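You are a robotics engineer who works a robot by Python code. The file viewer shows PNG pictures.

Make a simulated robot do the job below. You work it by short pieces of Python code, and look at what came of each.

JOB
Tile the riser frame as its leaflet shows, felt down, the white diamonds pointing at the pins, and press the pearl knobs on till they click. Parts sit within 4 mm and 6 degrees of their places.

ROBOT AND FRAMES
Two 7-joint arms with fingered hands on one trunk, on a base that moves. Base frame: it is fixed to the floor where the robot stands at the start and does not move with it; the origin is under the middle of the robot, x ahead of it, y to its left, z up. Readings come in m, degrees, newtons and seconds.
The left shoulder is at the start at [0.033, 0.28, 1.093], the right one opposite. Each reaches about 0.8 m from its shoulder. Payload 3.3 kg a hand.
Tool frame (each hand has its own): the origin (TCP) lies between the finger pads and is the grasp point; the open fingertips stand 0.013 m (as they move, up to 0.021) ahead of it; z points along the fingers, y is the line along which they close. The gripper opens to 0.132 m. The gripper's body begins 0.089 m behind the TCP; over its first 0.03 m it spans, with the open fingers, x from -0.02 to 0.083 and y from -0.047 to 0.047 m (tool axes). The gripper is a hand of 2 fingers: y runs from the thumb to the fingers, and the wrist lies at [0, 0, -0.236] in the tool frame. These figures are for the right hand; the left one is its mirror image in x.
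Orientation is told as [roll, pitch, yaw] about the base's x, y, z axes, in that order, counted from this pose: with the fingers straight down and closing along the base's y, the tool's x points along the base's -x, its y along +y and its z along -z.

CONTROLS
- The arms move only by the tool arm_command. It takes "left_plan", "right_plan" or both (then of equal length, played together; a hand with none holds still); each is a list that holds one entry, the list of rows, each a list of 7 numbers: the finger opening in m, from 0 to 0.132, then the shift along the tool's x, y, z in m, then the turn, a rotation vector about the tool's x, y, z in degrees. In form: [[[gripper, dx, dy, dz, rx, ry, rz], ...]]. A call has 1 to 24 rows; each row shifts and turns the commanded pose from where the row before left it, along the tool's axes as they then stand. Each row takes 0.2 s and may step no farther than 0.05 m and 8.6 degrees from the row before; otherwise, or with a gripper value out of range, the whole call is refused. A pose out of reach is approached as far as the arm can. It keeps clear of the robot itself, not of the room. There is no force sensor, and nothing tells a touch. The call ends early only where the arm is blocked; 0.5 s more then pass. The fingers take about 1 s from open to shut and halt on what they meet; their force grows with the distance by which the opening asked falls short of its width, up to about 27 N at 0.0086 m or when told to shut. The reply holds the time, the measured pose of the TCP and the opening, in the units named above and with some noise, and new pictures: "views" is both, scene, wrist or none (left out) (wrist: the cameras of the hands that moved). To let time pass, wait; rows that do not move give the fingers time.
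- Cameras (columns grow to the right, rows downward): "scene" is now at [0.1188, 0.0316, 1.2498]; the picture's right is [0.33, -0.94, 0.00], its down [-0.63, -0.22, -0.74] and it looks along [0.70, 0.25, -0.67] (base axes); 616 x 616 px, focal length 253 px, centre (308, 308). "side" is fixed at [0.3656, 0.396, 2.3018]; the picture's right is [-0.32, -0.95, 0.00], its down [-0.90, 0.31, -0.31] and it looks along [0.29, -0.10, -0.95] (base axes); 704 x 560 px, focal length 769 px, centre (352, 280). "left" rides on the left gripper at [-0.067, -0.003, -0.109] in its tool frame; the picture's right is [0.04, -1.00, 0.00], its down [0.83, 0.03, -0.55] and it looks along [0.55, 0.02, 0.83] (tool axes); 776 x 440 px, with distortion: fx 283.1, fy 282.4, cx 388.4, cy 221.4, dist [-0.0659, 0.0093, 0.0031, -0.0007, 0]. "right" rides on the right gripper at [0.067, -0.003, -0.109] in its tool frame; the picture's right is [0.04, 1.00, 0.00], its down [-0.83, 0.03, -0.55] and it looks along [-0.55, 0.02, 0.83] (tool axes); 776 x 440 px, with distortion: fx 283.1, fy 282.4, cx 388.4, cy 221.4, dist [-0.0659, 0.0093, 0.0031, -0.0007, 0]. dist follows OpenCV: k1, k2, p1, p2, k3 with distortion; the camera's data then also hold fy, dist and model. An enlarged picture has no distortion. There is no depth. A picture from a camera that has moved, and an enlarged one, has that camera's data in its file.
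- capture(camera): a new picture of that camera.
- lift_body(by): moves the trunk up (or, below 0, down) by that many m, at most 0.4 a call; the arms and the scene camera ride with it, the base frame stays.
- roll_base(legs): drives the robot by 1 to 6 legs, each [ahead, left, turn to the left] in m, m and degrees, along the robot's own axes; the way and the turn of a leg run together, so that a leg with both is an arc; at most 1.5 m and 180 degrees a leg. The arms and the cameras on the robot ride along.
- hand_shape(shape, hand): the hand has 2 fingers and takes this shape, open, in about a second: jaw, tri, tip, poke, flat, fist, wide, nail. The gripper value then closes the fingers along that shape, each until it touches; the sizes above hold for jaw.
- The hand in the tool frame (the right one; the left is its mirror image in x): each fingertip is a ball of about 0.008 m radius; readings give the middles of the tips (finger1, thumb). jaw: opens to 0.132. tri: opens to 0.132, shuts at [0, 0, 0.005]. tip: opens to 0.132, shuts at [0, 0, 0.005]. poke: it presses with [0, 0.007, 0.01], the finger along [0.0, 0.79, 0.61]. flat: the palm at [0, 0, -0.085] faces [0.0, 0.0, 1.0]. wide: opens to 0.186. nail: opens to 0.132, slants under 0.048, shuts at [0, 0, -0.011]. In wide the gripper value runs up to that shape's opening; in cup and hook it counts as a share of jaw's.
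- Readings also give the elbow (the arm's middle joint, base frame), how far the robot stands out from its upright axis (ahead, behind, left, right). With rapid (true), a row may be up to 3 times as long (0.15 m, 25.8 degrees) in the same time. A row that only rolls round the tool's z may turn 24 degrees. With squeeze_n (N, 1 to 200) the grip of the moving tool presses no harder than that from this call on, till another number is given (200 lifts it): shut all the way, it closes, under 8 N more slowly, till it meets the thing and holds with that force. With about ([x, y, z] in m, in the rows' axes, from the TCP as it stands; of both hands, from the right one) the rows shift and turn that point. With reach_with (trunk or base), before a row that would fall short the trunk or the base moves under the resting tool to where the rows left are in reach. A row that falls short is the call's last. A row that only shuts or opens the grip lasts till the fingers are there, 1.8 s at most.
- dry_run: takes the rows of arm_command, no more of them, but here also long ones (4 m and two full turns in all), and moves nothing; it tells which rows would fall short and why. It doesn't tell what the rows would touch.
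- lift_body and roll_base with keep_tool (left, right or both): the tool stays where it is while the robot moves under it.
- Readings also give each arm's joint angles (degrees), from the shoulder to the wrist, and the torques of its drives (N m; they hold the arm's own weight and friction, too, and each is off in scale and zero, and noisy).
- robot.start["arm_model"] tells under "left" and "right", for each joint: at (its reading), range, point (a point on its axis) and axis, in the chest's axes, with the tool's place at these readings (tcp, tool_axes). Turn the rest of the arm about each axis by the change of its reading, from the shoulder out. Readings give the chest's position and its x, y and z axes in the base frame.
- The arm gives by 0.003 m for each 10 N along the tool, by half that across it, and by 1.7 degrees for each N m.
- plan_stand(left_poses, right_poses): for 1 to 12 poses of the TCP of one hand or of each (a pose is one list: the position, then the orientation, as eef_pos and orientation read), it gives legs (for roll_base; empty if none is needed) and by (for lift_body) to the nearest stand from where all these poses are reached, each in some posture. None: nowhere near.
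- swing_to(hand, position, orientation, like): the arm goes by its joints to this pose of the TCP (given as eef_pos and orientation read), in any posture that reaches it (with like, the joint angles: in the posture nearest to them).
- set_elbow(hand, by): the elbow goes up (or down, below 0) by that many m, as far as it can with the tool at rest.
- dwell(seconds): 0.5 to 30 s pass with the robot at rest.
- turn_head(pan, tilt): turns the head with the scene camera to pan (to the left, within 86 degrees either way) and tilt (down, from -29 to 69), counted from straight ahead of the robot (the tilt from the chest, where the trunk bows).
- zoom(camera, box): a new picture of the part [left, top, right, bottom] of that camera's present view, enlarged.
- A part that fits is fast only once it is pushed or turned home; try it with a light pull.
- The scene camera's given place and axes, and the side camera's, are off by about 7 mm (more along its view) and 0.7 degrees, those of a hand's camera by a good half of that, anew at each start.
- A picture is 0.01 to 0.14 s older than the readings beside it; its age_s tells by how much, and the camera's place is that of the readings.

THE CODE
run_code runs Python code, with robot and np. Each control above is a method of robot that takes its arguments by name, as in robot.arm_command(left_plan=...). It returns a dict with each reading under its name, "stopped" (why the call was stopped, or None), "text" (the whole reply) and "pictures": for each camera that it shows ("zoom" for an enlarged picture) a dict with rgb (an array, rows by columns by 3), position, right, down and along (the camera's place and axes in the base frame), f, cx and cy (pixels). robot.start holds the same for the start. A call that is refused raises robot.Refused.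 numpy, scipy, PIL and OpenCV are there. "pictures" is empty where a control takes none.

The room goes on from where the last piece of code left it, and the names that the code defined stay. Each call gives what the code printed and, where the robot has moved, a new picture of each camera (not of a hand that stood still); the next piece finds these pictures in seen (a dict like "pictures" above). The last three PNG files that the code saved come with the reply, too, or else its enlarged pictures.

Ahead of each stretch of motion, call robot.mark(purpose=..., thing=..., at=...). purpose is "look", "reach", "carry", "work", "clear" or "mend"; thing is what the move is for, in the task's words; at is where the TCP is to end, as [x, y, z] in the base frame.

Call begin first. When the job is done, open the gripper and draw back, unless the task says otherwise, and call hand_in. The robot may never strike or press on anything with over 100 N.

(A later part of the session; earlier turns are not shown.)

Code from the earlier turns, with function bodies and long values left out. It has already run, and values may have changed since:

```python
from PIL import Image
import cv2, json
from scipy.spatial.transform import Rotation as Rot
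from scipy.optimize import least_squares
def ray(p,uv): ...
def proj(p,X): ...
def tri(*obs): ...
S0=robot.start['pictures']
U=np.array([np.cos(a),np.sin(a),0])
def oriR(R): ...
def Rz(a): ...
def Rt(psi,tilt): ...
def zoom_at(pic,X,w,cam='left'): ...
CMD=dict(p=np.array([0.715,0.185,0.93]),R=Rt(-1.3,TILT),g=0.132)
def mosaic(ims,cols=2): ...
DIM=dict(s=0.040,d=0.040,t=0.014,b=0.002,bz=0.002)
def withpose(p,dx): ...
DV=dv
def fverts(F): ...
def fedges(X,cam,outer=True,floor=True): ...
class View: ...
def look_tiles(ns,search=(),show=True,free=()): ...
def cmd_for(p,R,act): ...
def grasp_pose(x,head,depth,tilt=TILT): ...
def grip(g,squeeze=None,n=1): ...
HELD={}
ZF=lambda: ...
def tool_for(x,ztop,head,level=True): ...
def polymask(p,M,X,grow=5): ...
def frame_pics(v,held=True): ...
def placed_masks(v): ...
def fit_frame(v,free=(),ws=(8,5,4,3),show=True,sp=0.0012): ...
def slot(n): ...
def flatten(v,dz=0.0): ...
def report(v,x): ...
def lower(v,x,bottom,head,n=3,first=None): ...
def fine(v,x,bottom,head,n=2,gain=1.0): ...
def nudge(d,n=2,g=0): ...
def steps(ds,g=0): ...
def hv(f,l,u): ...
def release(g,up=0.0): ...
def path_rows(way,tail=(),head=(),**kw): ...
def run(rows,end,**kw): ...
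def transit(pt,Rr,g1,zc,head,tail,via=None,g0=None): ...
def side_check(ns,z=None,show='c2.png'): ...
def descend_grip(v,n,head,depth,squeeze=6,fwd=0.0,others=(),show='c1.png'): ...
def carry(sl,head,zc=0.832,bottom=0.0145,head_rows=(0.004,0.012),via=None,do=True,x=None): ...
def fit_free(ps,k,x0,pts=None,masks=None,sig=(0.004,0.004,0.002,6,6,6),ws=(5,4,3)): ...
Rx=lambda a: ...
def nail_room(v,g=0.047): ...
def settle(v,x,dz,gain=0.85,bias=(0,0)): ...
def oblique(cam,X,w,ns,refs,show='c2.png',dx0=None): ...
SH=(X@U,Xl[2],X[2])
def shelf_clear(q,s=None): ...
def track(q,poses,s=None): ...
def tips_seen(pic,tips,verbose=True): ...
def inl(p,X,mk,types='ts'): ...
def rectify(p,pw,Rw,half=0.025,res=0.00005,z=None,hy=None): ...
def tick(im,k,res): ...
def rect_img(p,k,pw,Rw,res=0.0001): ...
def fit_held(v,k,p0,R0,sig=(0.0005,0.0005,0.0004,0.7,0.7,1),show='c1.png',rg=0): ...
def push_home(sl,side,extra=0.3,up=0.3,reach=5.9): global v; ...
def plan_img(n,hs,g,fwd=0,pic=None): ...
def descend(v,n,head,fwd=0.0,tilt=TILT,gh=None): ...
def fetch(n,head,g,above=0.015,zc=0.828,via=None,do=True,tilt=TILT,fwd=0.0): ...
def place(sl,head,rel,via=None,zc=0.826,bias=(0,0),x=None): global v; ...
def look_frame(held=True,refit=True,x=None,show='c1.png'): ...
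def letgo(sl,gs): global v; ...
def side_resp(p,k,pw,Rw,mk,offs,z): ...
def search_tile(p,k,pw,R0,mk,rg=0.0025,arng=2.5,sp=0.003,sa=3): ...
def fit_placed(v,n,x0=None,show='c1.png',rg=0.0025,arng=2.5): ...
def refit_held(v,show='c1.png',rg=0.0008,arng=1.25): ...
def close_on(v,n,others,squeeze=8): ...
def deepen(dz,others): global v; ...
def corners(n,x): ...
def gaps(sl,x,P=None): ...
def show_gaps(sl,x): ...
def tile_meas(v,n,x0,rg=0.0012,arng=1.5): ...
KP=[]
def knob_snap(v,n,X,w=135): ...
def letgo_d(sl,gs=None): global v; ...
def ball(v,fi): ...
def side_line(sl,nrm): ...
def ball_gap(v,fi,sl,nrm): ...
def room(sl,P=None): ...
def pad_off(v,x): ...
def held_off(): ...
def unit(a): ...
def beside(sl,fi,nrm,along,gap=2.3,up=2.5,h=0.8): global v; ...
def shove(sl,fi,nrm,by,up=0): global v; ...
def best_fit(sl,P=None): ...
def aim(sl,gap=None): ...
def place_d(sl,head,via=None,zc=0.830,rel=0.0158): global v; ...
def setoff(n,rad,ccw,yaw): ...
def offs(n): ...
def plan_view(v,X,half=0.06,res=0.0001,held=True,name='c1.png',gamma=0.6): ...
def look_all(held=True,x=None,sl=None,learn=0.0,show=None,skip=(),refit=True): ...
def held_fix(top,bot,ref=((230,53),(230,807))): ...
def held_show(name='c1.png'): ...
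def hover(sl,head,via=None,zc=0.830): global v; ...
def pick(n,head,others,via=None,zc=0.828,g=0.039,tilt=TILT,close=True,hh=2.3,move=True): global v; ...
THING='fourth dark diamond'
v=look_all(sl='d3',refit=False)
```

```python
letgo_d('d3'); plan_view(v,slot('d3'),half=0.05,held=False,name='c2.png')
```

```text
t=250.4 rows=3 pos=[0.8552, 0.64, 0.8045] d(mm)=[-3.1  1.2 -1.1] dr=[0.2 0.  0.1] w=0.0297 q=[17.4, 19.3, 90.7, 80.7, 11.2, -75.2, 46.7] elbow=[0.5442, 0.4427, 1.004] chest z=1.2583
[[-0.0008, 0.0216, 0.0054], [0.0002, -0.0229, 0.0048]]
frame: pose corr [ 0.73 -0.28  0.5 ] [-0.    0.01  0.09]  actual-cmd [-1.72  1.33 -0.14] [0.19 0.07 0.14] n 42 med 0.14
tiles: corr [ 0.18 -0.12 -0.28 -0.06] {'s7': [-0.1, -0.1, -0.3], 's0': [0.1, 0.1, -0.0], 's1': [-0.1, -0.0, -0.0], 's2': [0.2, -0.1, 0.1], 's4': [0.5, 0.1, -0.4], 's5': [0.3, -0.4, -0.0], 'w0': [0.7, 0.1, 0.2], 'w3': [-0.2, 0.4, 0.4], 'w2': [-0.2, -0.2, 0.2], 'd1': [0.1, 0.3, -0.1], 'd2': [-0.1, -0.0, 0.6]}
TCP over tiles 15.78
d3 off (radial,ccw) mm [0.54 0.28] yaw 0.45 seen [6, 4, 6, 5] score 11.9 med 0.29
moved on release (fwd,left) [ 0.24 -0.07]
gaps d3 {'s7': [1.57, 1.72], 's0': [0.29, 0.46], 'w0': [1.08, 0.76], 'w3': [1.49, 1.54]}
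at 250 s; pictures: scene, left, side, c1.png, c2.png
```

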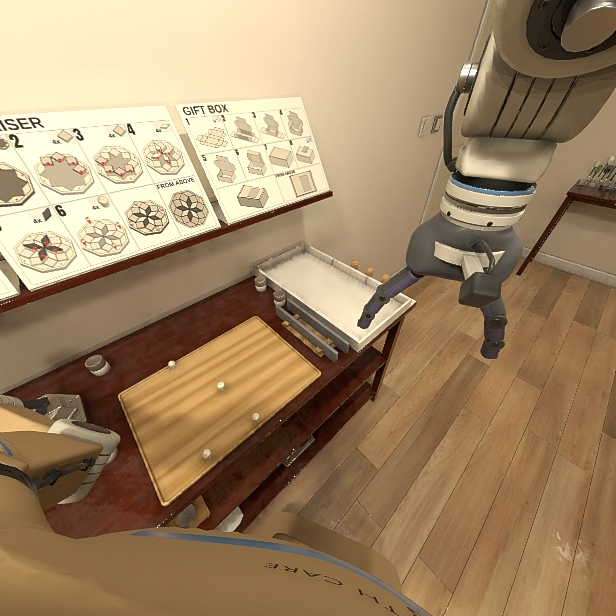

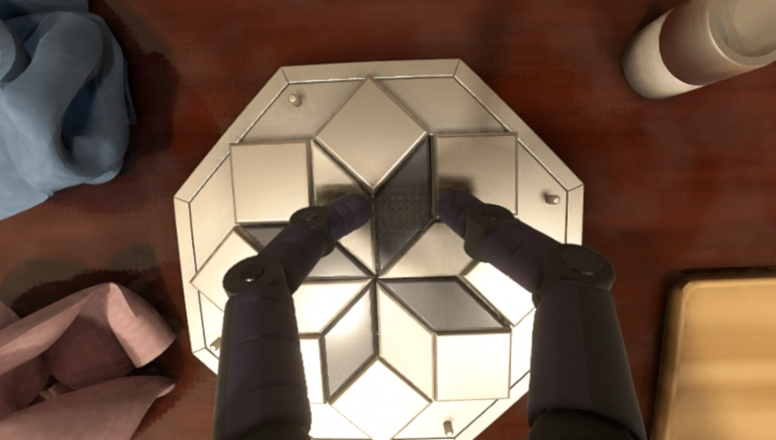

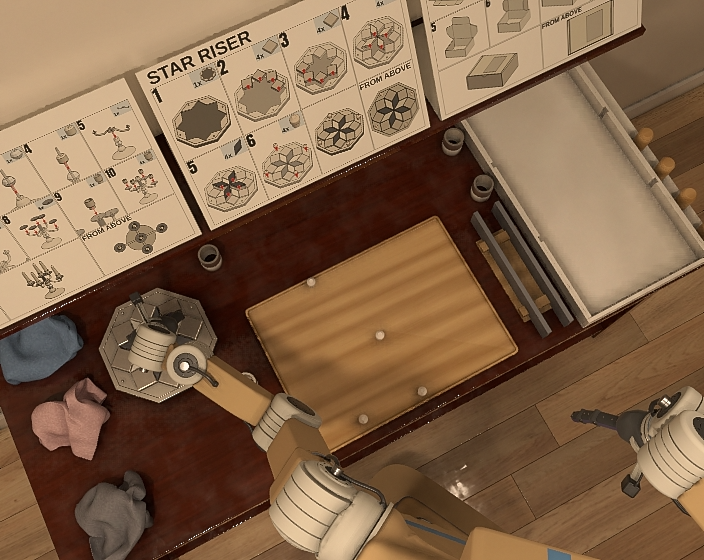

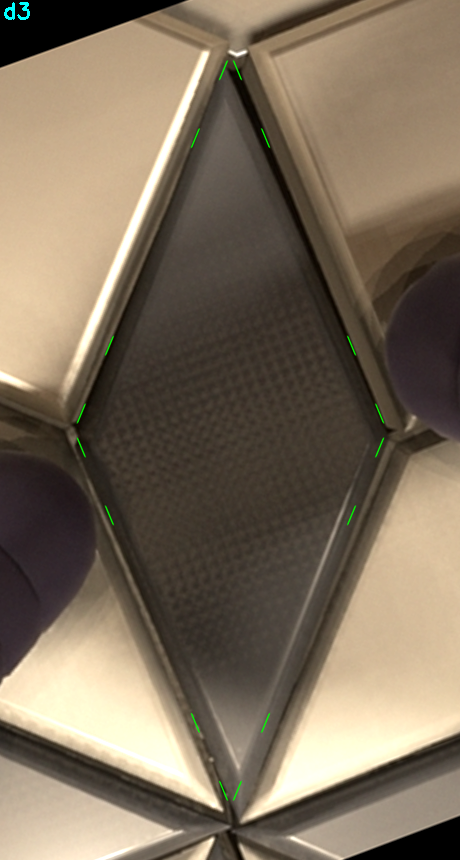

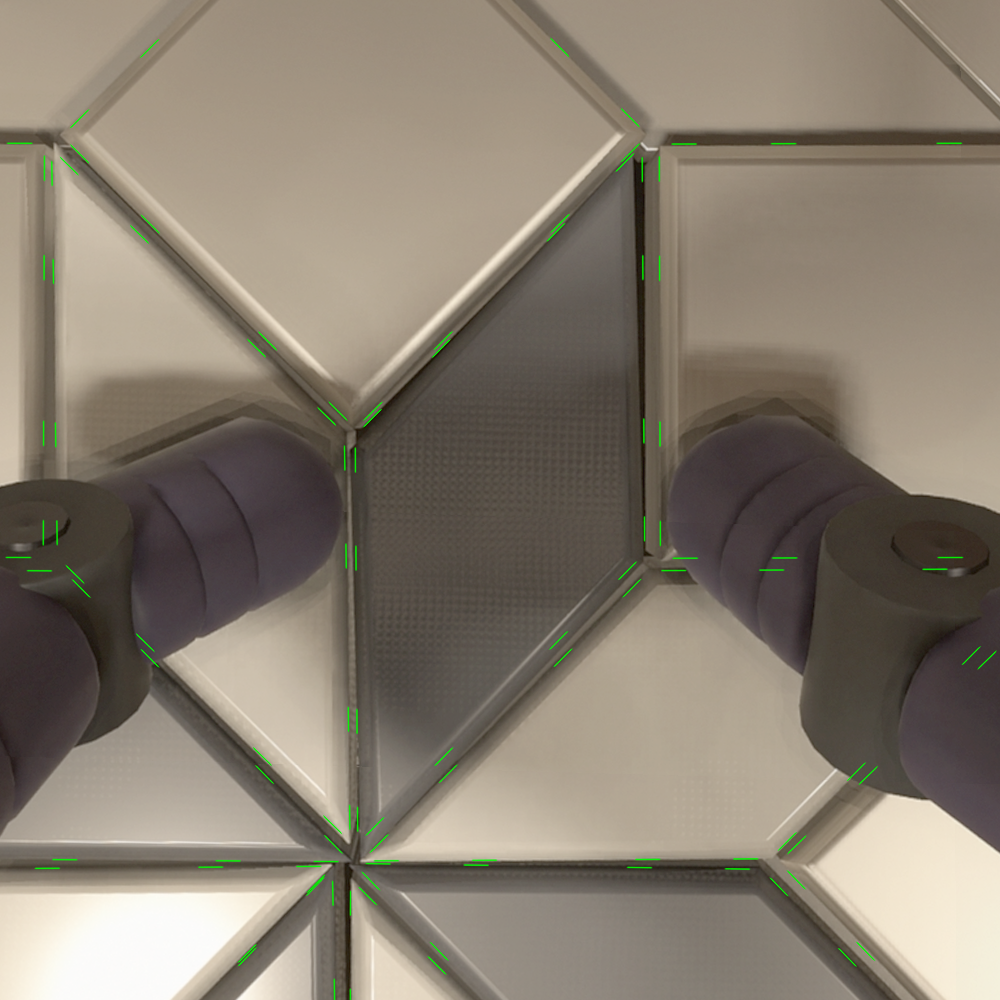

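```python
print([n for n,_ in KP])
Image.fromarray(mosaic([p['rgb'] for n,p in KP],3)).resize((1746,int(443*0.75*((len(KP)+2)//3)))).save('c0.png')
K2=[p for n,p in KP if n=='K2']
ims=[]
for k in ('k0','k3','k2'):
    ims.append(v.zoom(k,np.r_[slot(k)[:2],0.786],130)['rgb'])
PINV=[(k,v.cam(v.z[k])) for k in ('k0','k3','k2')]
Image.fromarray(mosaic(ims,2)).save('c1.png')
```

```text
['K2', 'K1', 'K2', 'K2', 'K2', 'K4', 'K3', 'K2', 'K4', 'K3']
at 250 s; pictures: c0.png, c1.png
```

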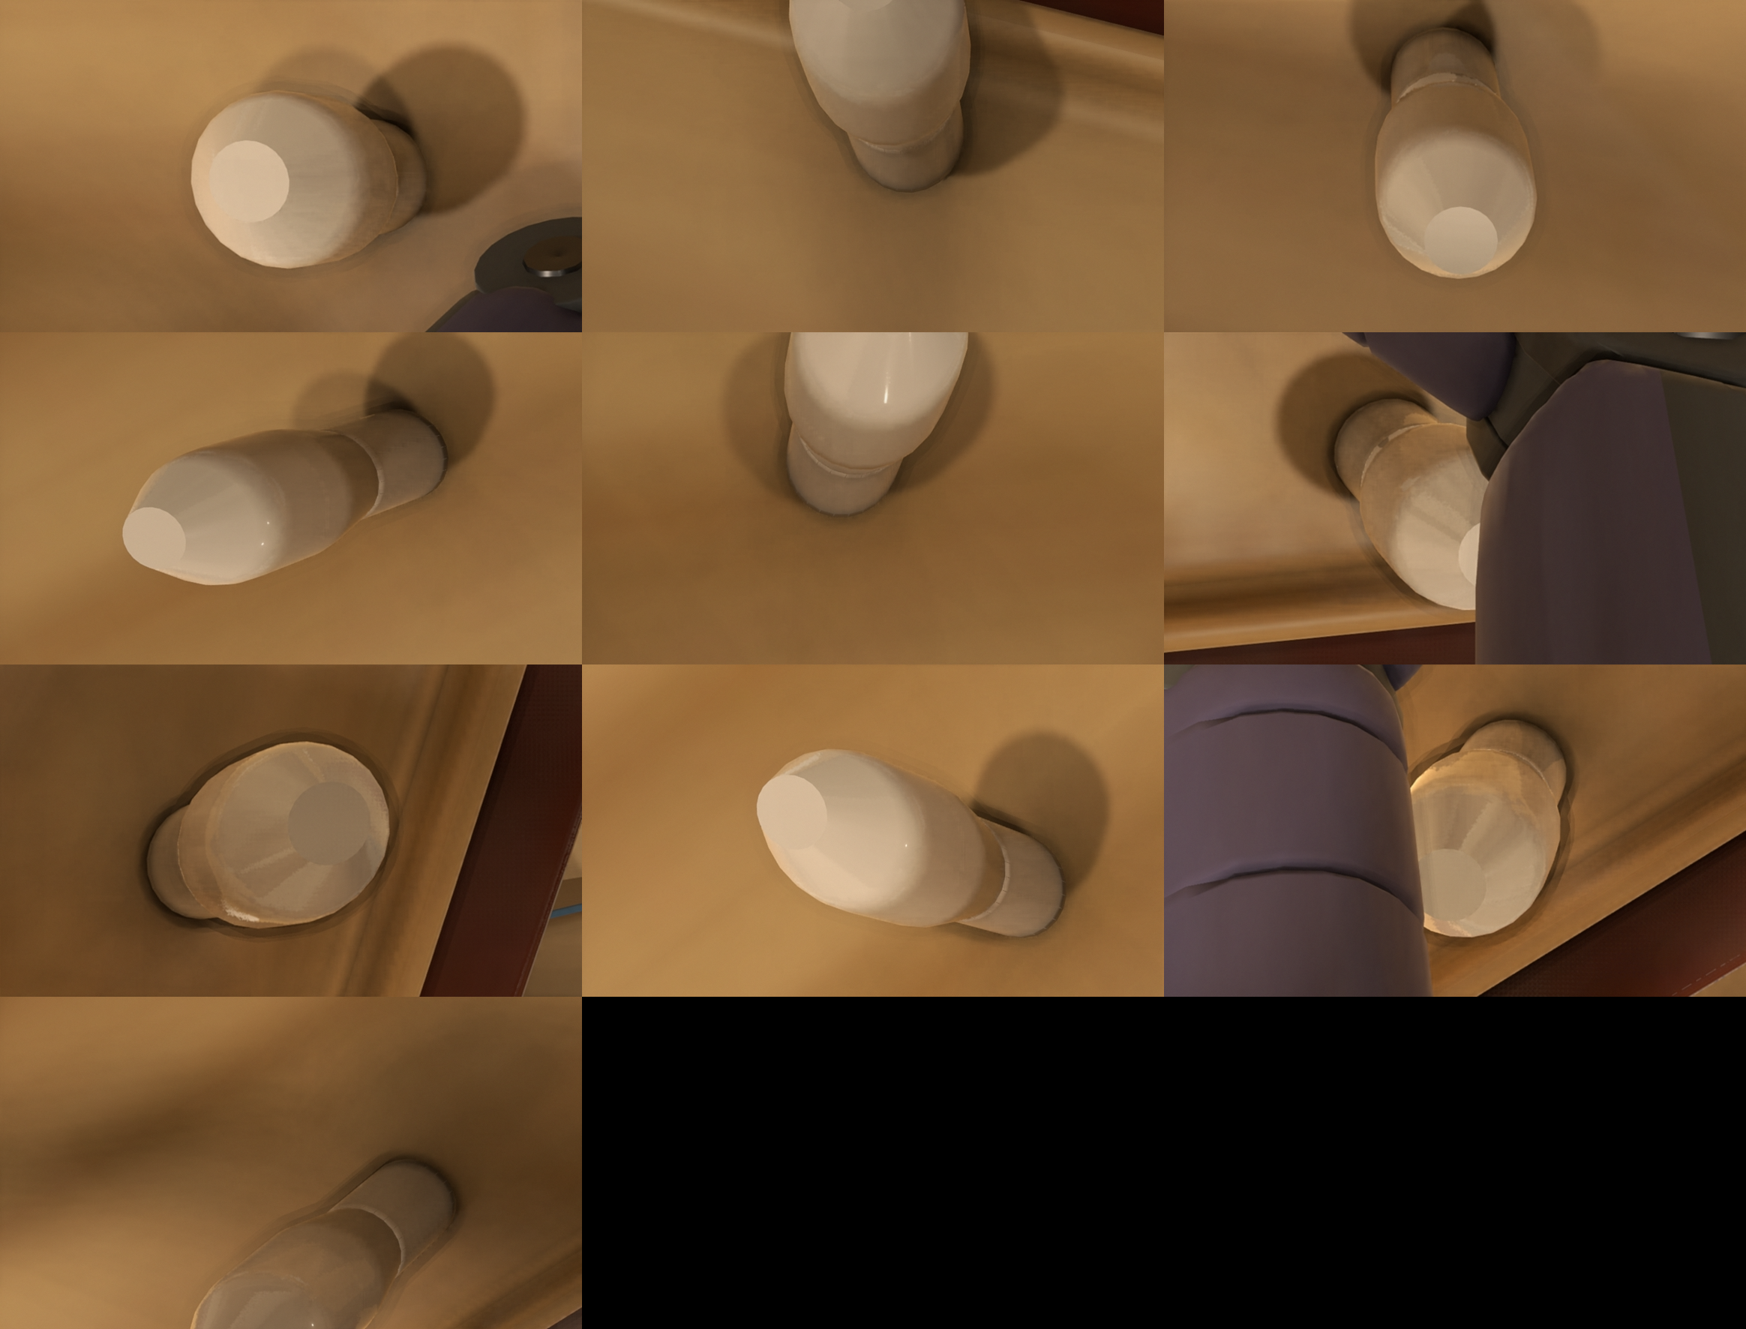

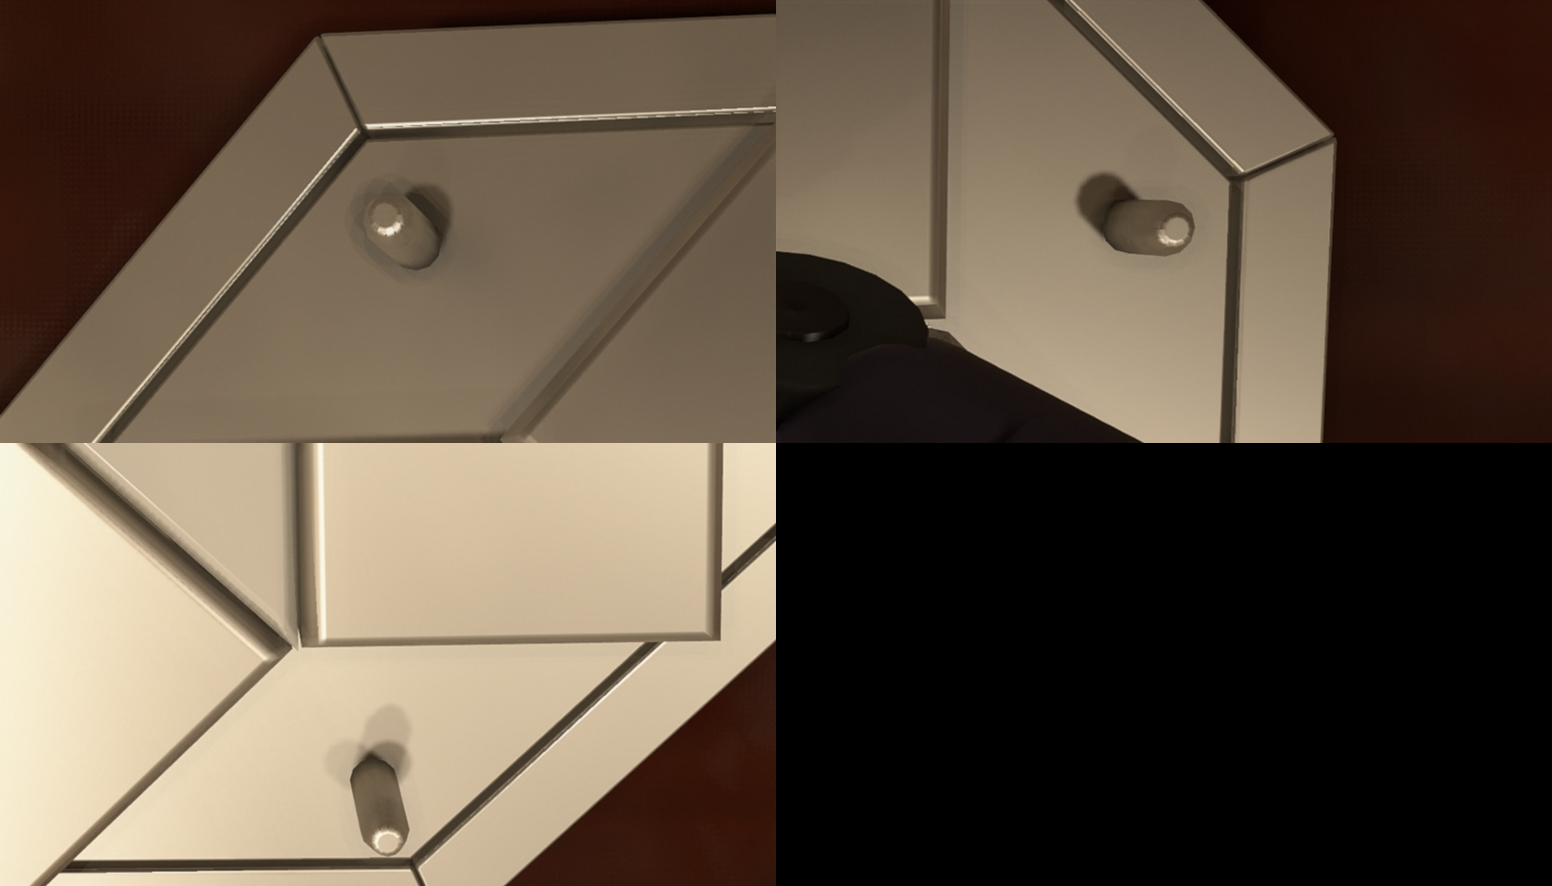

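```python
X,e=tri((KP[0][1],(332,241)),(KP[2][1],(396,321)),(KP[3][1],(205,274)),(KP[7][1],(279,195))); print(X,e, 'height',X[2]-0.7658)
def unwrap(p,X,z0,H=0.036,res=0.00005):
    """the picture laid onto the upright plane through the knob's axis that faces the camera"""
    c=np.array(p['position']); d=X[:2]-c[:2]; d/=np.linalg.norm(d); s=np.array([d[1],-d[0],0]); gz=np.arange(H,-0.008,-res); gs=np.arange(-0.012,0.012,res)
    P=np.r_[X[:2],z0]+gs[None,:,None]*s+gz[:,None,None]*np.array([0,0,1.]); uv=proj(p,P.reshape(-1,3)).reshape(len(gz),len(gs),2).astype(np.float32)-0.5
    return cv2.remap(p['rgb'],uv,None,cv2.INTER_CUBIC)
def circ(X,r,z,n=48,R=None):
    t=np.linspace(0,2*np.pi,n,endpoint=False); P=np.c_[r*np.cos(t),r*np.sin(t),z*np.ones(n)]
    return X+(P if R is None else P@R.T)
def draw_rings(p,X,prof,R=None,im=None):
    im=p['rgb'].copy() if im is None else im
    for i,(r,z) in enumerate(prof):
        for u in proj(p,circ(X,r,z,40,R))-0.5:
            if abs(u).max()<3000: cv2.circle(im,(int(u[0]*16),int(u[1]*16)),13,[(0,255,0),(255,0,0),(0,200,255)][i%3],-1,cv2.LINE_AA,4)
    return im
H=X[2]-0.7658; B2=np.r_[X[:2],0.7658]
PROF=[(0.0062,0.0),(0.0062,0.009),(0.0085,0.0145),(0.0088,0.0225),(0.0038,H)]
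Image.fromarray(mosaic([draw_rings(KP[i][1],B2,PROF) for i in (0,2,3,7)])).save('c0.png')
for (k,p),uv in zip(PINV,[(386,217),(399,230),(387,399)]):
    o,d=ray(p,uv); s=slot(k); t=(s[:2]-o[:2])@d[:2]/(d[:2]@d[:2]); print(k,'tip if on the nominal axis',(o+t*d).round(4),'off',((o+t*d)[:2]-s[:2]).round(4))
```

```text
[0.696  0.2184 0.7915] [0.0002, 0.0002, 0.0001, 0.0002] height 0.02572011778678962
k0 tip if on the nominal axis [0.9056 0.7015 0.7888] off [ 0.0002 -0.0002]
k3 tip if on the nominal axis [0.8733 0.5649 0.7894] off [-0.0002 -0.    ]
k2 tip if on the nominal axis [0.7367 0.597  0.7889] off [-0.0001  0.0001]
at 250 s; pictures: c0.png
```

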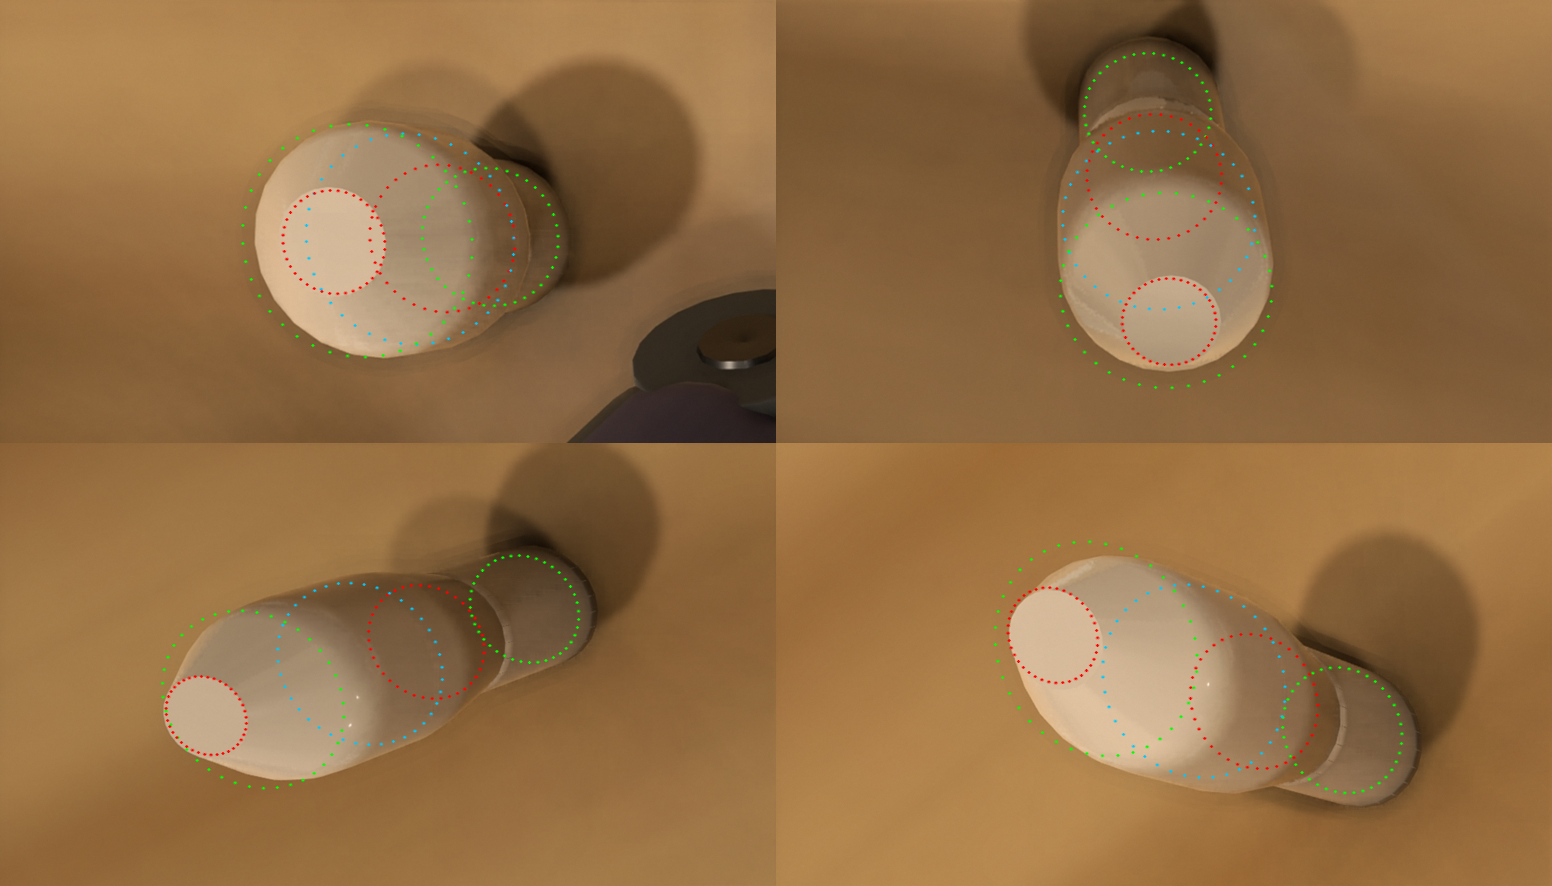

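```python
PROF=[(0.0068,-0.0006),(0.0068,0.007),(0.009,0.012),(0.009,0.0203),(0.004,H)]
Image.fromarray(mosaic([draw_rings(KP[i][1],B2,PROF) for i in (0,2,3,7)])).save('c0.png')
sp=withpose(zoom_at(withpose(S0['side'],DV['side']),[0.93,0.575,1.12],118,'side'),DV['side'])
z=robot.zoom(camera='side',box=[250,125,330,195])['pictures']['zoom']; Image.fromarray(z['rgb']).save('c1.png')
```

```text
at 250 s; pictures: c0.png, c1.png
```

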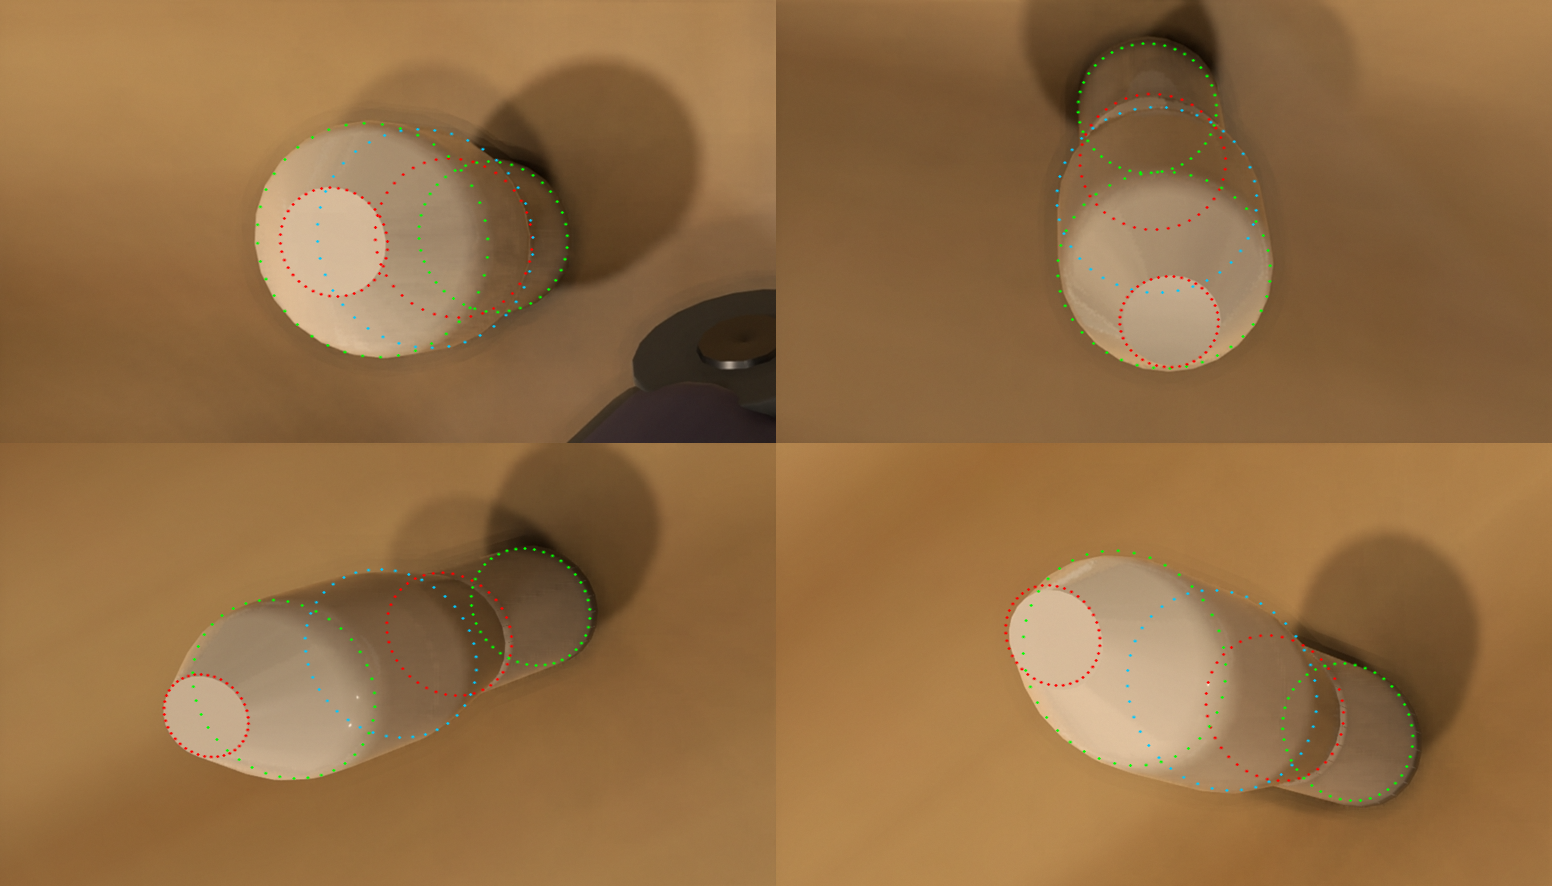

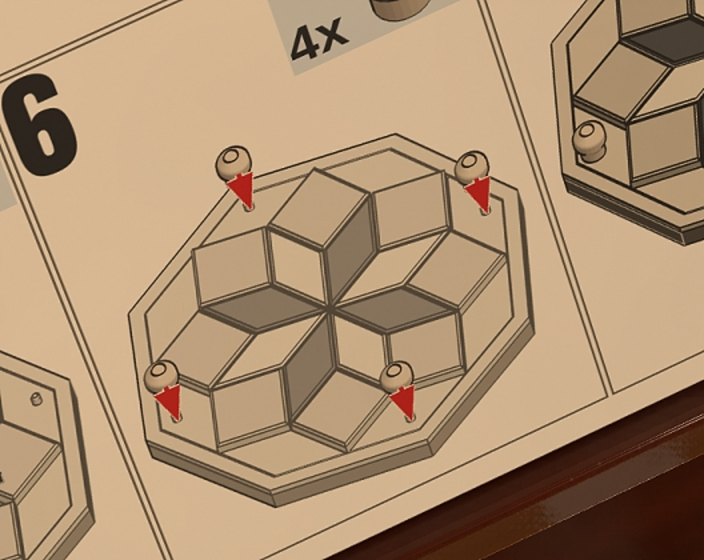

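```python
ZK=0.7650; HK=0.0265
PROF=[(0.0069,0.0),(0.0069,0.0077),(0.0090,0.0130),(0.0089,0.0212),(0.0040,HK)]
def knob_pts(p,B,R=None,n=36):
    """model points that should lie on picture edges, with their outward normals and ring numbers"""
    R=np.eye(3) if R is None else R; U=[proj(p,circ(B,r,z,n,R)) for r,z in PROF]; out=[]
    hull=lambda *i:cv2.convexHull(np.vstack([U[j] for j in i]).astype(np.float32))
    oth={0:hull(1,2,3,4),2:hull(3,4),3:hull(2,4)}
    for i in (0,2,3,4):
        u=U[i]; t=np.roll(u,-1,0)-np.roll(u,1,0); nn=np.c_[t[:,1],-t[:,0]]; nn/=np.linalg.norm(nn,axis=1)[:,None]; nn*=np.sign(((u-u.mean(0))*nn).sum(1))[:,None]
        h=hull(0,1) if i==0 else hull(2,3,4)
        for k in range(n):
            q=(float(u[k,0]),float(u[k,1]))
            if i==4 or (cv2.pointPolygonTest(h,q,True)<0.7 and (i!=0 or cv2.pointPolygonTest(hull(2,3,4),q,True)<-3)): out.append((i,k,*u[k],*nn[k]))
    return np.array(out)
def edge_img(p):
    if 'E' not in p: 
        L=cv2.GaussianBlur(np.log(p['rgb'].astype(np.float32)+12),(0,0),1.1); p['E']=(cv2.Sobel(L,cv2.CV_32F,1,0)/8,cv2.Sobel(L,cv2.CV_32F,0,1)/8)
    return p['E']
def edge_at(p,uv,nn):
    gx,gy=edge_img(p); m=(uv-0.5).astype(np.float32).reshape(-1,uv.shape[-2],2); a=cv2.remap(gx,m,None,cv2.INTER_LINEAR); b=cv2.remap(gy,m,None,cv2.INTER_LINEAR)
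    return np.linalg.norm(a*nn[:,0][None,:,None]+b*nn[:,1][None,:,None],axis=2)
def fit_knob(p,B,R=None,rg=0.003,mask=None,free=(),sz=0.0006,st_=0.06):
    """B: middle of the knob's foot. Shifts it in x, y (and z, tilts if named) to fit the picture"""
    R=np.eye(3) if R is None else R; B=np.array(B,float); Q=knob_pts(p,B,R); H_,W_=p['rgb'].shape[:2]
    def keep(Q):
        ok=(Q[:,2]>5)&(Q[:,2]<W_-5)&(Q[:,3]>5)&(Q[:,3]<H_-5); Q=Q[ok]
        return Q if mask is None else Q[mask[Q[:,3].astype(int),Q[:,2].astype(int)]==0]
    def pts(Q,B,R):
        P=np.array(PROF)[Q[:,0].astype(int)]; t=Q[:,1]*2*np.pi/36; return B+np.c_[P[:,0]*np.cos(t),P[:,0]*np.sin(t),P[:,1]]@R.T
    Q=keep(Q); g=np.arange(-rg,rg+1e-9,0.00012); D=np.array([(i,j,0) for i in g for j in g]); X=pts(Q,B,R)
    uv=proj(p,(X[None]+D[:,None]).reshape(-1,3)).reshape(len(D),-1,2); S=np.minimum(edge_at(p,uv,Q[:,4:6]),0.02).mean(1)-0.0006*(D**2).sum(1)/rg**2; B=B+D[S.argmax()]
    x=np.zeros(5); piv=np.array([0,0,0.019])
    def pose(x): Rn=Rot.from_rotvec([x[3],x[4],0]).as_matrix()@R; return B+R@piv+x[:3]-Rn@piv,Rn
    pr=np.array([0.001,0.001,sz if 'z' in free else 1e-6,*[st_ if 't' in free else 1e-5]*2]); sc=np.linalg.norm(np.diff(proj(p,[B,B+np.array(p['right'])*0.001]),axis=0))
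    for w in (0.5,0.35,0.3):
        Q=keep(knob_pts(p,*pose(x))); o=np.arange(-1,1.001,0.05)*max(2,w*sc); E=edge_at(p,Q[None,:,2:4]+o[:,None,None]*Q[None,:,4:6],Q[:,4:6])*np.exp(-0.5*(o/o[-1])**2)[:,None]
        k=E.argmax(0); wt=np.minimum(1,np.sqrt(E.max(0)/0.015))*((k>0)&(k<len(o)-1))*np.where(Q[:,0]==4,1.3,1); T=Q[:,2:4]+o[k][:,None]*Q[:,4:6]
        f=lambda x:((proj(p,pts(Q,*pose(x)))-T)*Q[:,4:6]).sum(1)
        x=least_squares(lambda x:np.r_[f(x)*wt*0.5,x/pr],x,x_scale=pr,loss='soft_l1').x
    Bn,Rn=pose(x); return Bn,Rn,dict(n=int((wt>0).sum()),med=round(float(np.median(abs(f(x))[wt>0])),2),dz=round(x[2]*1e3,2),tilt=np.degrees(x[3:]).round(1))
def knob_img(p,B,R=None):
    im=p['rgb'].copy()
    for q in knob_pts(p,B,R): cv2.circle(im,(int((q[2]-0.5)*16),int((q[3]-0.5)*16)),14,{0:(0,200,255),2:(255,0,255),3:(0,255,0),4:(255,0,0)}[int(q[0])],-1,cv2.LINE_AA,4)
    return im
KN={'K1':[0.847,0.317],'K2':[0.696,0.2184],'K3':[0.547,0.305],'K4':[0.563,0.177]}; ims=[]
for n in KN:
    p=withpose(zoom_at(withpose(S0['side'],DV['side']),[*KN[n],0.78],118,'side'),DV['side']); B,R,i=fit_knob(p,[*KN[n],ZK],rg=0.005); print(n,'side',B.round(4),i); KN[n]=B[:2].copy()
    u=proj(p,B+[0,0,0.015])[0].astype(int); ims.append(cv2.resize(knob_img(p,B)[u[1]-55:u[1]+55,u[0]-55:u[0]+55],(440,440),interpolation=cv2.INTER_CUBIC))
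Image.fromarray(mosaic(ims,4)).save('c0.png'); ims=[]
for n,p in KP:
    B,R,i=fit_knob(p,[*KN[n],ZK],rg=0.002); print(n,B.round(4),i); ims.append(knob_img(p,B))
Image.fromarray(mosaic([ims[i] for i in (0,1,6,7)],2)).save('c1.png')
```

```text
K1 side [0.848 0.317 0.765] {'n': 87, 'med': 0.23, 'dz': np.float64(-0.0), 'tilt': array([0., 0.])}
K2 side [0.6959 0.2185 0.765 ] {'n': 78, 'med': 0.18, 'dz': np.float64(-0.0), 'tilt': array([0., 0.])}
K3 side [0.5458 0.3049 0.765 ] {'n': 79, 'med': 0.19, 'dz': np.float64(0.0), 'tilt': array([ 0., -0.])}
K4 side [0.561  0.1762 0.765 ] {'n': 77, 'med': 0.15, 'dz': np.float64(-0.0), 'tilt': array([ 0., -0.])}
K2 [0.696  0.2186 0.765 ] {'n': 92, 'med': 0.36, 'dz': np.float64(0.0), 'tilt': array([-0., -0.])}
K1 [0.8477 0.3164 0.765 ] {'n': 45, 'med': 0.52, 'dz': np.float64(0.0), 'tilt': array([-0.,  0.])}
K2 [0.6962 0.2182 0.765 ] {'n': 88, 'med': 0.53, 'dz': np.float64(0.0), 'tilt': array([-0.,  0.])}
K2 [0.6959 0.2187 0.765 ] {'n': 80, 'med': 0.35, 'dz': np.float64(-0.0), 'tilt': array([0., 0.])}
K2 [0.696  0.2188 0.765 ] {'n': 38, 'med': 0.54, 'dz': np.float64(0.0), 'tilt': array([ 0., -0.])}
K4 [0.5611 0.1764 0.765 ] {'n': 90, 'med': 0.88, 'dz': np.float64(0.0), 'tilt': array([ 0., -0.])}
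K3 [0.5473 0.3057 0.765 ] {'n': 92, 'med': 0.54, 'dz': np.float64(0.0), 'tilt': array([ 0., -0.])}
K2 [0.6957 0.2185 0.765 ] {'n': 84, 'med': 0.44, 'dz': np.float64(-0.0), 'tilt': array([ 0., -0.])}
K4 [0.5613 0.1759 0.765 ] {'n': 89, 'med': 0.61, 'dz': np.float64(0.0), 'tilt': array([-0., -0.])}
K3 [0.5459 0.3044 0.765 ] {'n': 43, 'med': 0.58, 'dz': np.float64(0.0), 'tilt': array([-0., -0.])}
at 250 s; pictures: c0.png, c1.png
```

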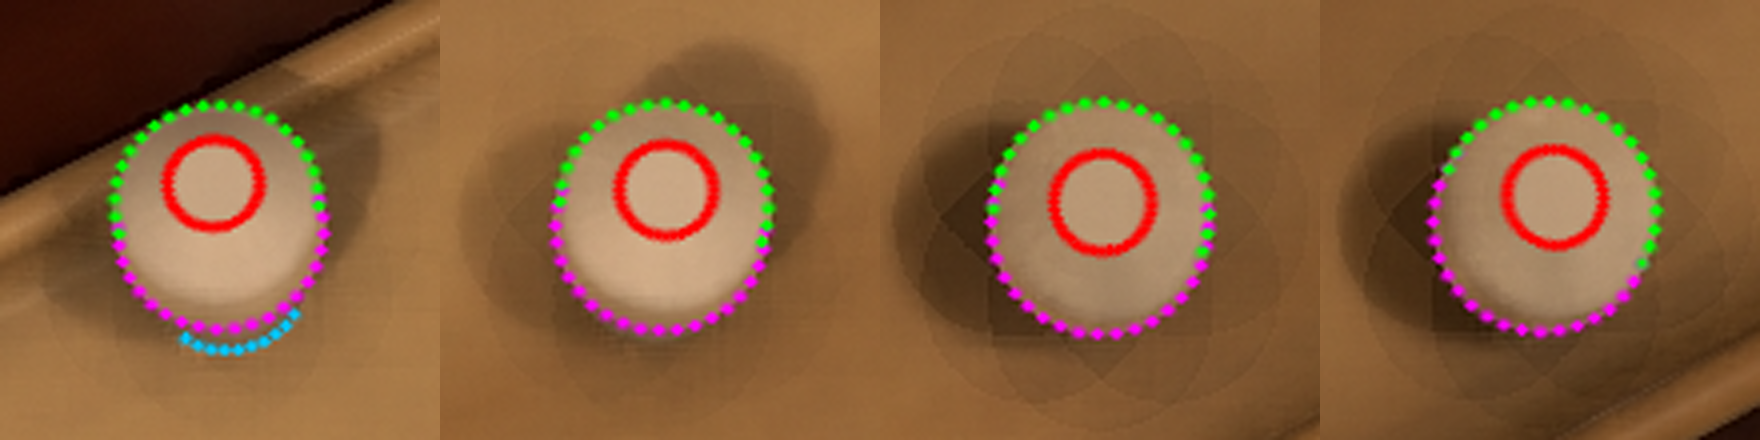

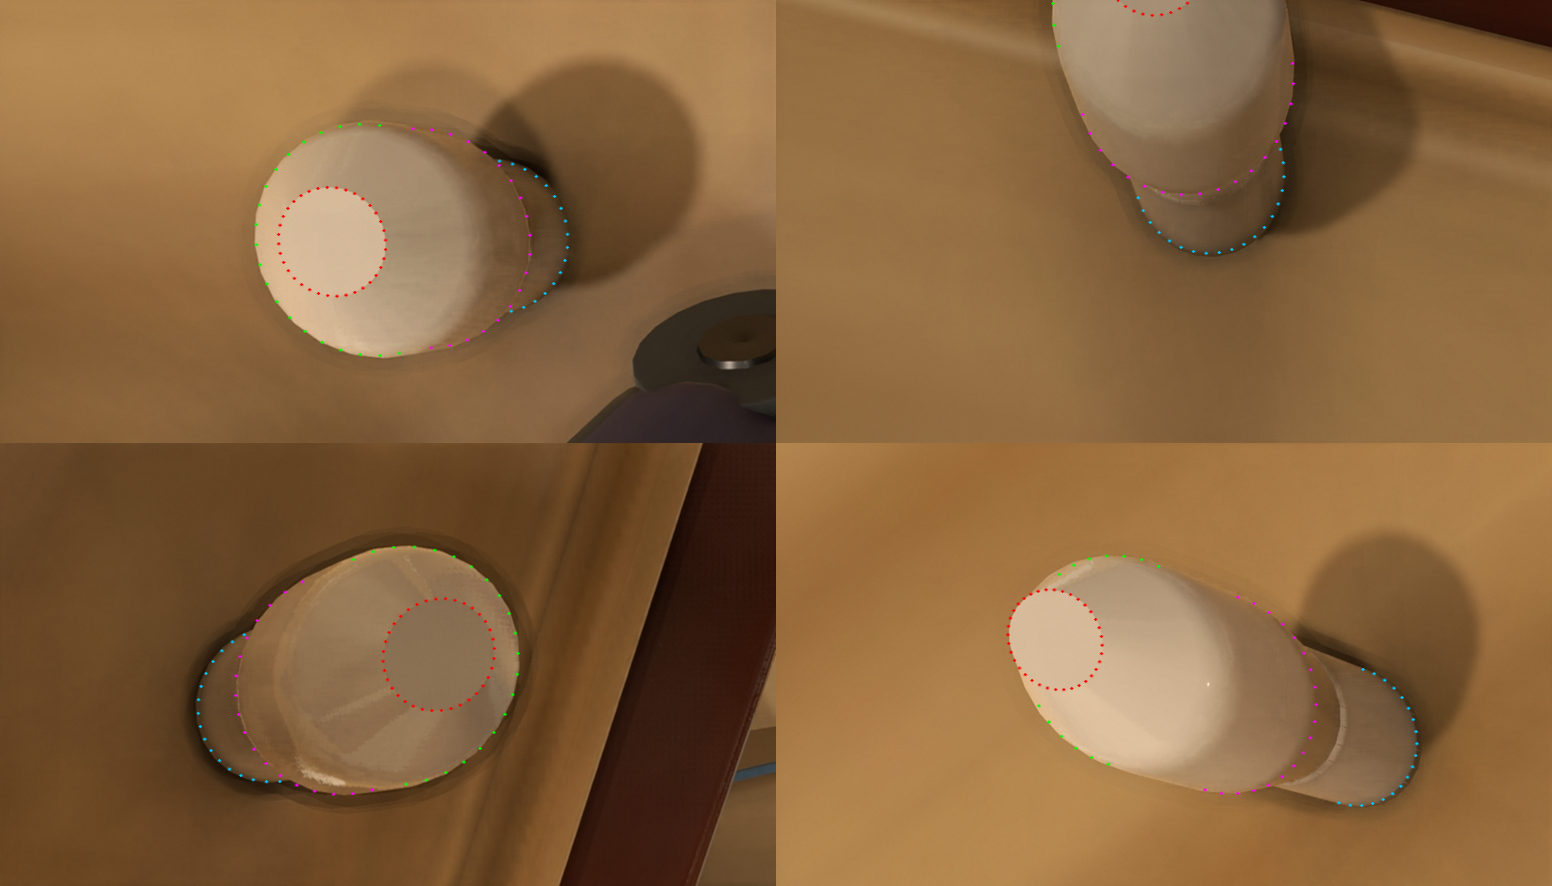

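```python
HP=0.019; GPK=np.array([0.0,-0.0002,0.0049])
def fetch_k(n,head,tilt,via=None,zc=0.832,do=True,g=0.032):
    R=Rt(head,tilt); p=np.r_[KN[n],ZK+HP]-R@GPK
    rows,end=transit(p+[0,0,0.014]-np.array([-0.001,0.0005,-0.0007]),R,g,zc,(0.006,0.012),(-0.007,-0.004),via)
    if not do:
        rows=rows+[[g,*map(float,R.T@[0,0,-0.015]),0,0,0]]
        return robot.dry_run(left_plan=[rows[:24]])['text'].split('\n')[0][:150],len(rows)
    robot.mark(purpose='reach',thing=THING,at=list(map(float,p)))
    return run(rows,end)
print(U,SH)
for n,h,t in [('K3',-36,10),('K3',-55,10),('K3',-20,10),('K3',0,10),('K4',-36,10),('K4',-15,10),('K4',10,10),('K2',-36,10),('K2',0,10),('K1',15,33)]: print(n,h,t,fetch_k(n,h,t,via=(0.07,0) if n!='K1' else None,do=False))
for k,h,t in [('k0',12,28),('k0',12,33),('k1',-36,10),('k2',20,10),('k3',-36,24),('k3',-36,30)]:
    for z in (0.82,0.84):
        w=np.r_[slot(k)[:2],z]+Rt(h,t)@[0,0,-0.241]; print(k,h,t,z,'wrist u,z',round(w@U,3),round(w[2],3),'to shelf edge',round(np.hypot(max(0,SH[0]-w@U),max(0,SH[1]-w[2])),3))
```

```text
[0.9882 0.153  0.    ] (np.float64(0.9343387082166079), np.float64(1.0846002895670743), np.float64(1.1012202380943386))
K3 -36 10 ('every row is in reach', 18)
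K3 -55 10 ('every row is in reach', 18)
K3 -20 10 ('every row is in reach', 18)
K3 0 10 ('every row is in reach', 18)
K4 -36 10 ('every row is in reach', 20)
K4 -15 10 ('every row is in reach', 20)
K4 10 10 ('every row is in reach', 20)
K2 -36 10 ('every row is in reach', 18)
K2 0 10 ('every row is in reach', 18)
K1 15 33 ('every row is in reach', 14)
k0 12 28 0.82 wrist u,z 0.889 1.033 to shelf edge 0.069
k0 12 28 0.84 wrist u,z 0.889 1.053 to shelf edge 0.055
k0 12 33 0.82 wrist u,z 0.871 1.022 to shelf edge 0.089
k0 12 33 0.84 wrist u,z 0.871 1.042 to shelf edge 0.076
k1 -36 10 0.82 wrist u,z 0.842 1.057 to shelf edge 0.096
k1 -36 10 0.84 wrist u,z 0.842 1.077 to shelf edge 0.092
k2 20 10 0.82 wrist u,z 0.778 1.057 to shelf edge 0.158
k2 20 10 0.84 wrist u,z 0.778 1.077 to shelf edge 0.156
k3 -36 24 0.82 wrist u,z 0.88 1.04 to shelf edge 0.07
k3 -36 24 0.84 wrist u,z 0.88 1.06 to shelf edge 0.059
k3 -36 30 0.82 wrist u,z 0.864 1.029 to shelf edge 0.09
k3 -36 30 0.84 wrist u,z 0.864 1.049 to shelf edge 0.079
at 250 s; pictures: scene, side
```

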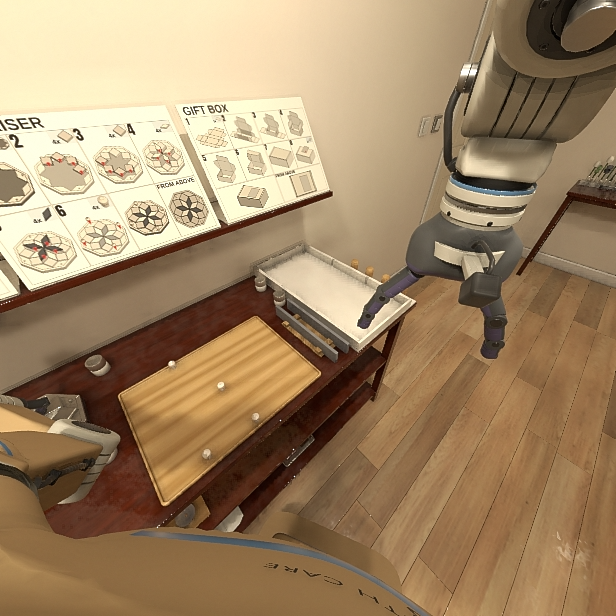

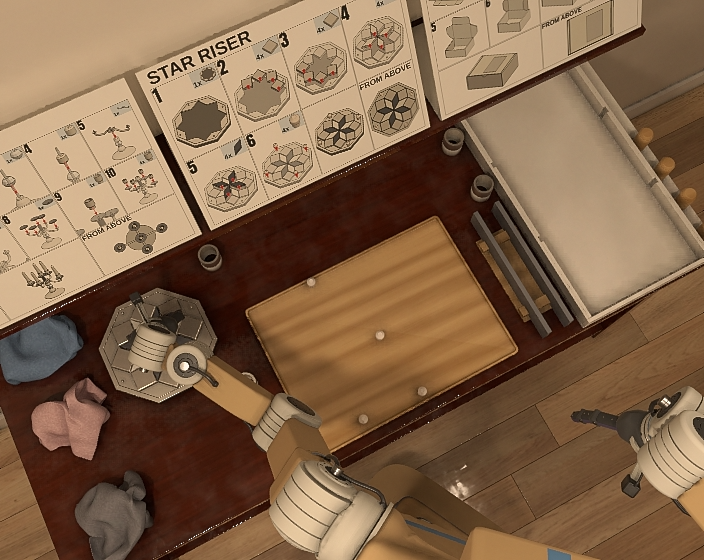

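```python
def look_knob(n,rg=0.003,free=('z',)):
    """the knob stands where it was mapped; its picture corrects the hand's place"""
    v=View(); B0=np.r_[KN[n],ZK]; p=v.zoom('knob',B0+[0,0,0.014],135); B,R,i=fit_knob(p,B0,rg=rg,mask=v.mask(v.z['knob']),free=free,sz=0.0008); v.kim=knob_img(p,B)
    v.p=v.p+B0-B; o=(B0+[0,0,HP]-(v.p+v.R@GPK))@Rz(oriR(v.R)[2])*1e3; v.o=o
    print(n,'seen off',((B-B0)*1e3).round(2),i,'grasp point from pads (fwd,left,up)',o.round(2)); return v
def held_knob(v,free=('z','t'),rg=0.001,show='c1.png',sz=0.0003,st_=0.04):
    B0=v.p+v.R@HELD['p']; R0=v.R@HELD['R']; p=v.zoom('held',B0+R0@[0,0,0.014],135); B,R,i=fit_knob(p,B0,R0,rg=rg,mask=v.mask(v.z['held']),free=free,sz=sz,st_=st_)
    HELD.update(p=v.R.T@(B-v.p),R=v.R.T@R); v.held=(B,R); Rh=Rz(oriR(v.R)[2]); ax=R[:,2]@Rh
    print('held knob moved (fwd,left,up)',((B-B0)@Rh*1e3).round(2),i,'lean (fwd,left)',np.degrees(ax[:2]).round(1),'foot in tool',(HELD['p']*1e3).round(2))
    v.kim=knob_img(p,B,R)
    if show: Image.fromarray(v.kim).save(show)
def pick_k(n,head,tilt,via=None,zc=0.832):
    global v
    fetch_k(n,head,tilt,via,zc); v=look_knob(n,rg=0.004); ims=[v.kim]
    if np.linalg.norm(v.o[:2])>4.5: print('not as mapped'); Image.fromarray(v.kim).save('c0.png'); return False
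    f,l,u=v.o; steps([hv(0.85*f,0.85*l,0.45*u),hv(0,0,0.37*u),hv(0,0,0.18*u)],g=CMD['g']); v=look_knob(n); f,l,u=v.o
    if max(abs(f),abs(l))>0.9 or abs(u)>1.3: steps([hv(0.7*f,0.7*l,0.7*u),hv(0,0,0)],g=CMD['g']); v=look_knob(n)
    ims.append(v.kim); Image.fromarray(mosaic(ims)).save('c0.png')
    if np.linalg.norm(v.o[:2])>1.8 or abs(v.o[2])>2: print('not closed'); return False
    HELD.update(k='K',p=v.R.T@(np.r_[KN[n],ZK]-v.p),R=v.R.T,on=False); p0=v.p-v.p0
    r=grip(0,6); print(r['left_fingertips']); v=View(); v.p=v.p+p0; held_knob(v,rg=0.0015); return True
THING='first pearl knob'
print(pick_k('K3',-25,10,via=(0.07,0)))
```

```text
t=254.7 rows=17 pos=[0.5452, 0.305, 0.8009] d(mm)=[-0.9  0.1 -2.6] dr=[ 0.2  0.2 -0.1] w=0.0307 q=[-27.2, -5.1, 11.7, 134.5, -13.5, -97.0, 118.7] elbow=[0.3191, 0.5048, 0.9896] chest z=1.2581
K3 seen off [ 1.08 -0.93  0.66] {'n': 85, 'med': 0.45, 'dz': np.float64(0.66), 'tilt': array([-0., -0.])} grasp point from pads (fwd,left,up) [  0.64   0.07 -11.83]
t=255.8 rows=3 pos=[0.5457, 0.3059, 0.7895] d(mm)=[-0.9  1.1 -2.2] dr=[ 0.2  0.2 -0.1] w=0.0307 q=[-27.8, -4.3, 11.5, 132.5, -13.9, -94.4, 119.8] elbow=[0.3199, 0.5115, 0.9908] chest z=1.2581
K3 seen off [ 0.86 -1.    0.95] {'n': 86, 'med': 0.49, 'dz': np.float64(0.95), 'tilt': array([-0., -0.])} grasp point from pads (fwd,left,up) [ 0.9  -1.11 -0.88]
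t=256.4 rows=2 pos=[0.5462, 0.3049, 0.7892] d(mm)=[-0.7  1.1 -1.9] dr=[ 0.2  0.2 -0.1] w=0.0307 q=[-27.6, -4.2, 11.4, 132.1, -14.0, -94.4, 119.9] elbow=[0.3194, 0.5135, 0.9877] chest z=1.2581
K3 seen off [ 0.17 -0.6   0.19] {'n': 87, 'med': 0.51, 'dz': np.float64(0.19), 'tilt': array([-0., -0.])} grasp point from pads (fwd,left,up) [-0.11 -0.69  0.1 ]
t=257.9 rows=1 pos=[0.5462, 0.3048, 0.7893] d(mm)=[-0.7  1.  -1.8] dr=[ 0.2  0.2 -0.1] w=0.0141 q=[-27.6, -4.2, 11.4, 132.2, -13.9, -94.4, 119.9] elbow=[0.3186, 0.5126, 0.9892] chest z=1.2581
[[-0.0001, 0.0144, 0.0055], [0.0006, -0.0137, 0.004]]
held knob moved (fwd,left,up) [-0.3   1.43 -0.02] {'n': 71, 'med': 0.35, 'dz': np.float64(-0.02), 'tilt': array([-0.3, -0.4])} lean (fwd,left) [-0.5  0.1] foot in tool [ 3.56  0.51 23.48]
True
at 258 s; pictures: scene, left, side, c0.png, c1.png
```

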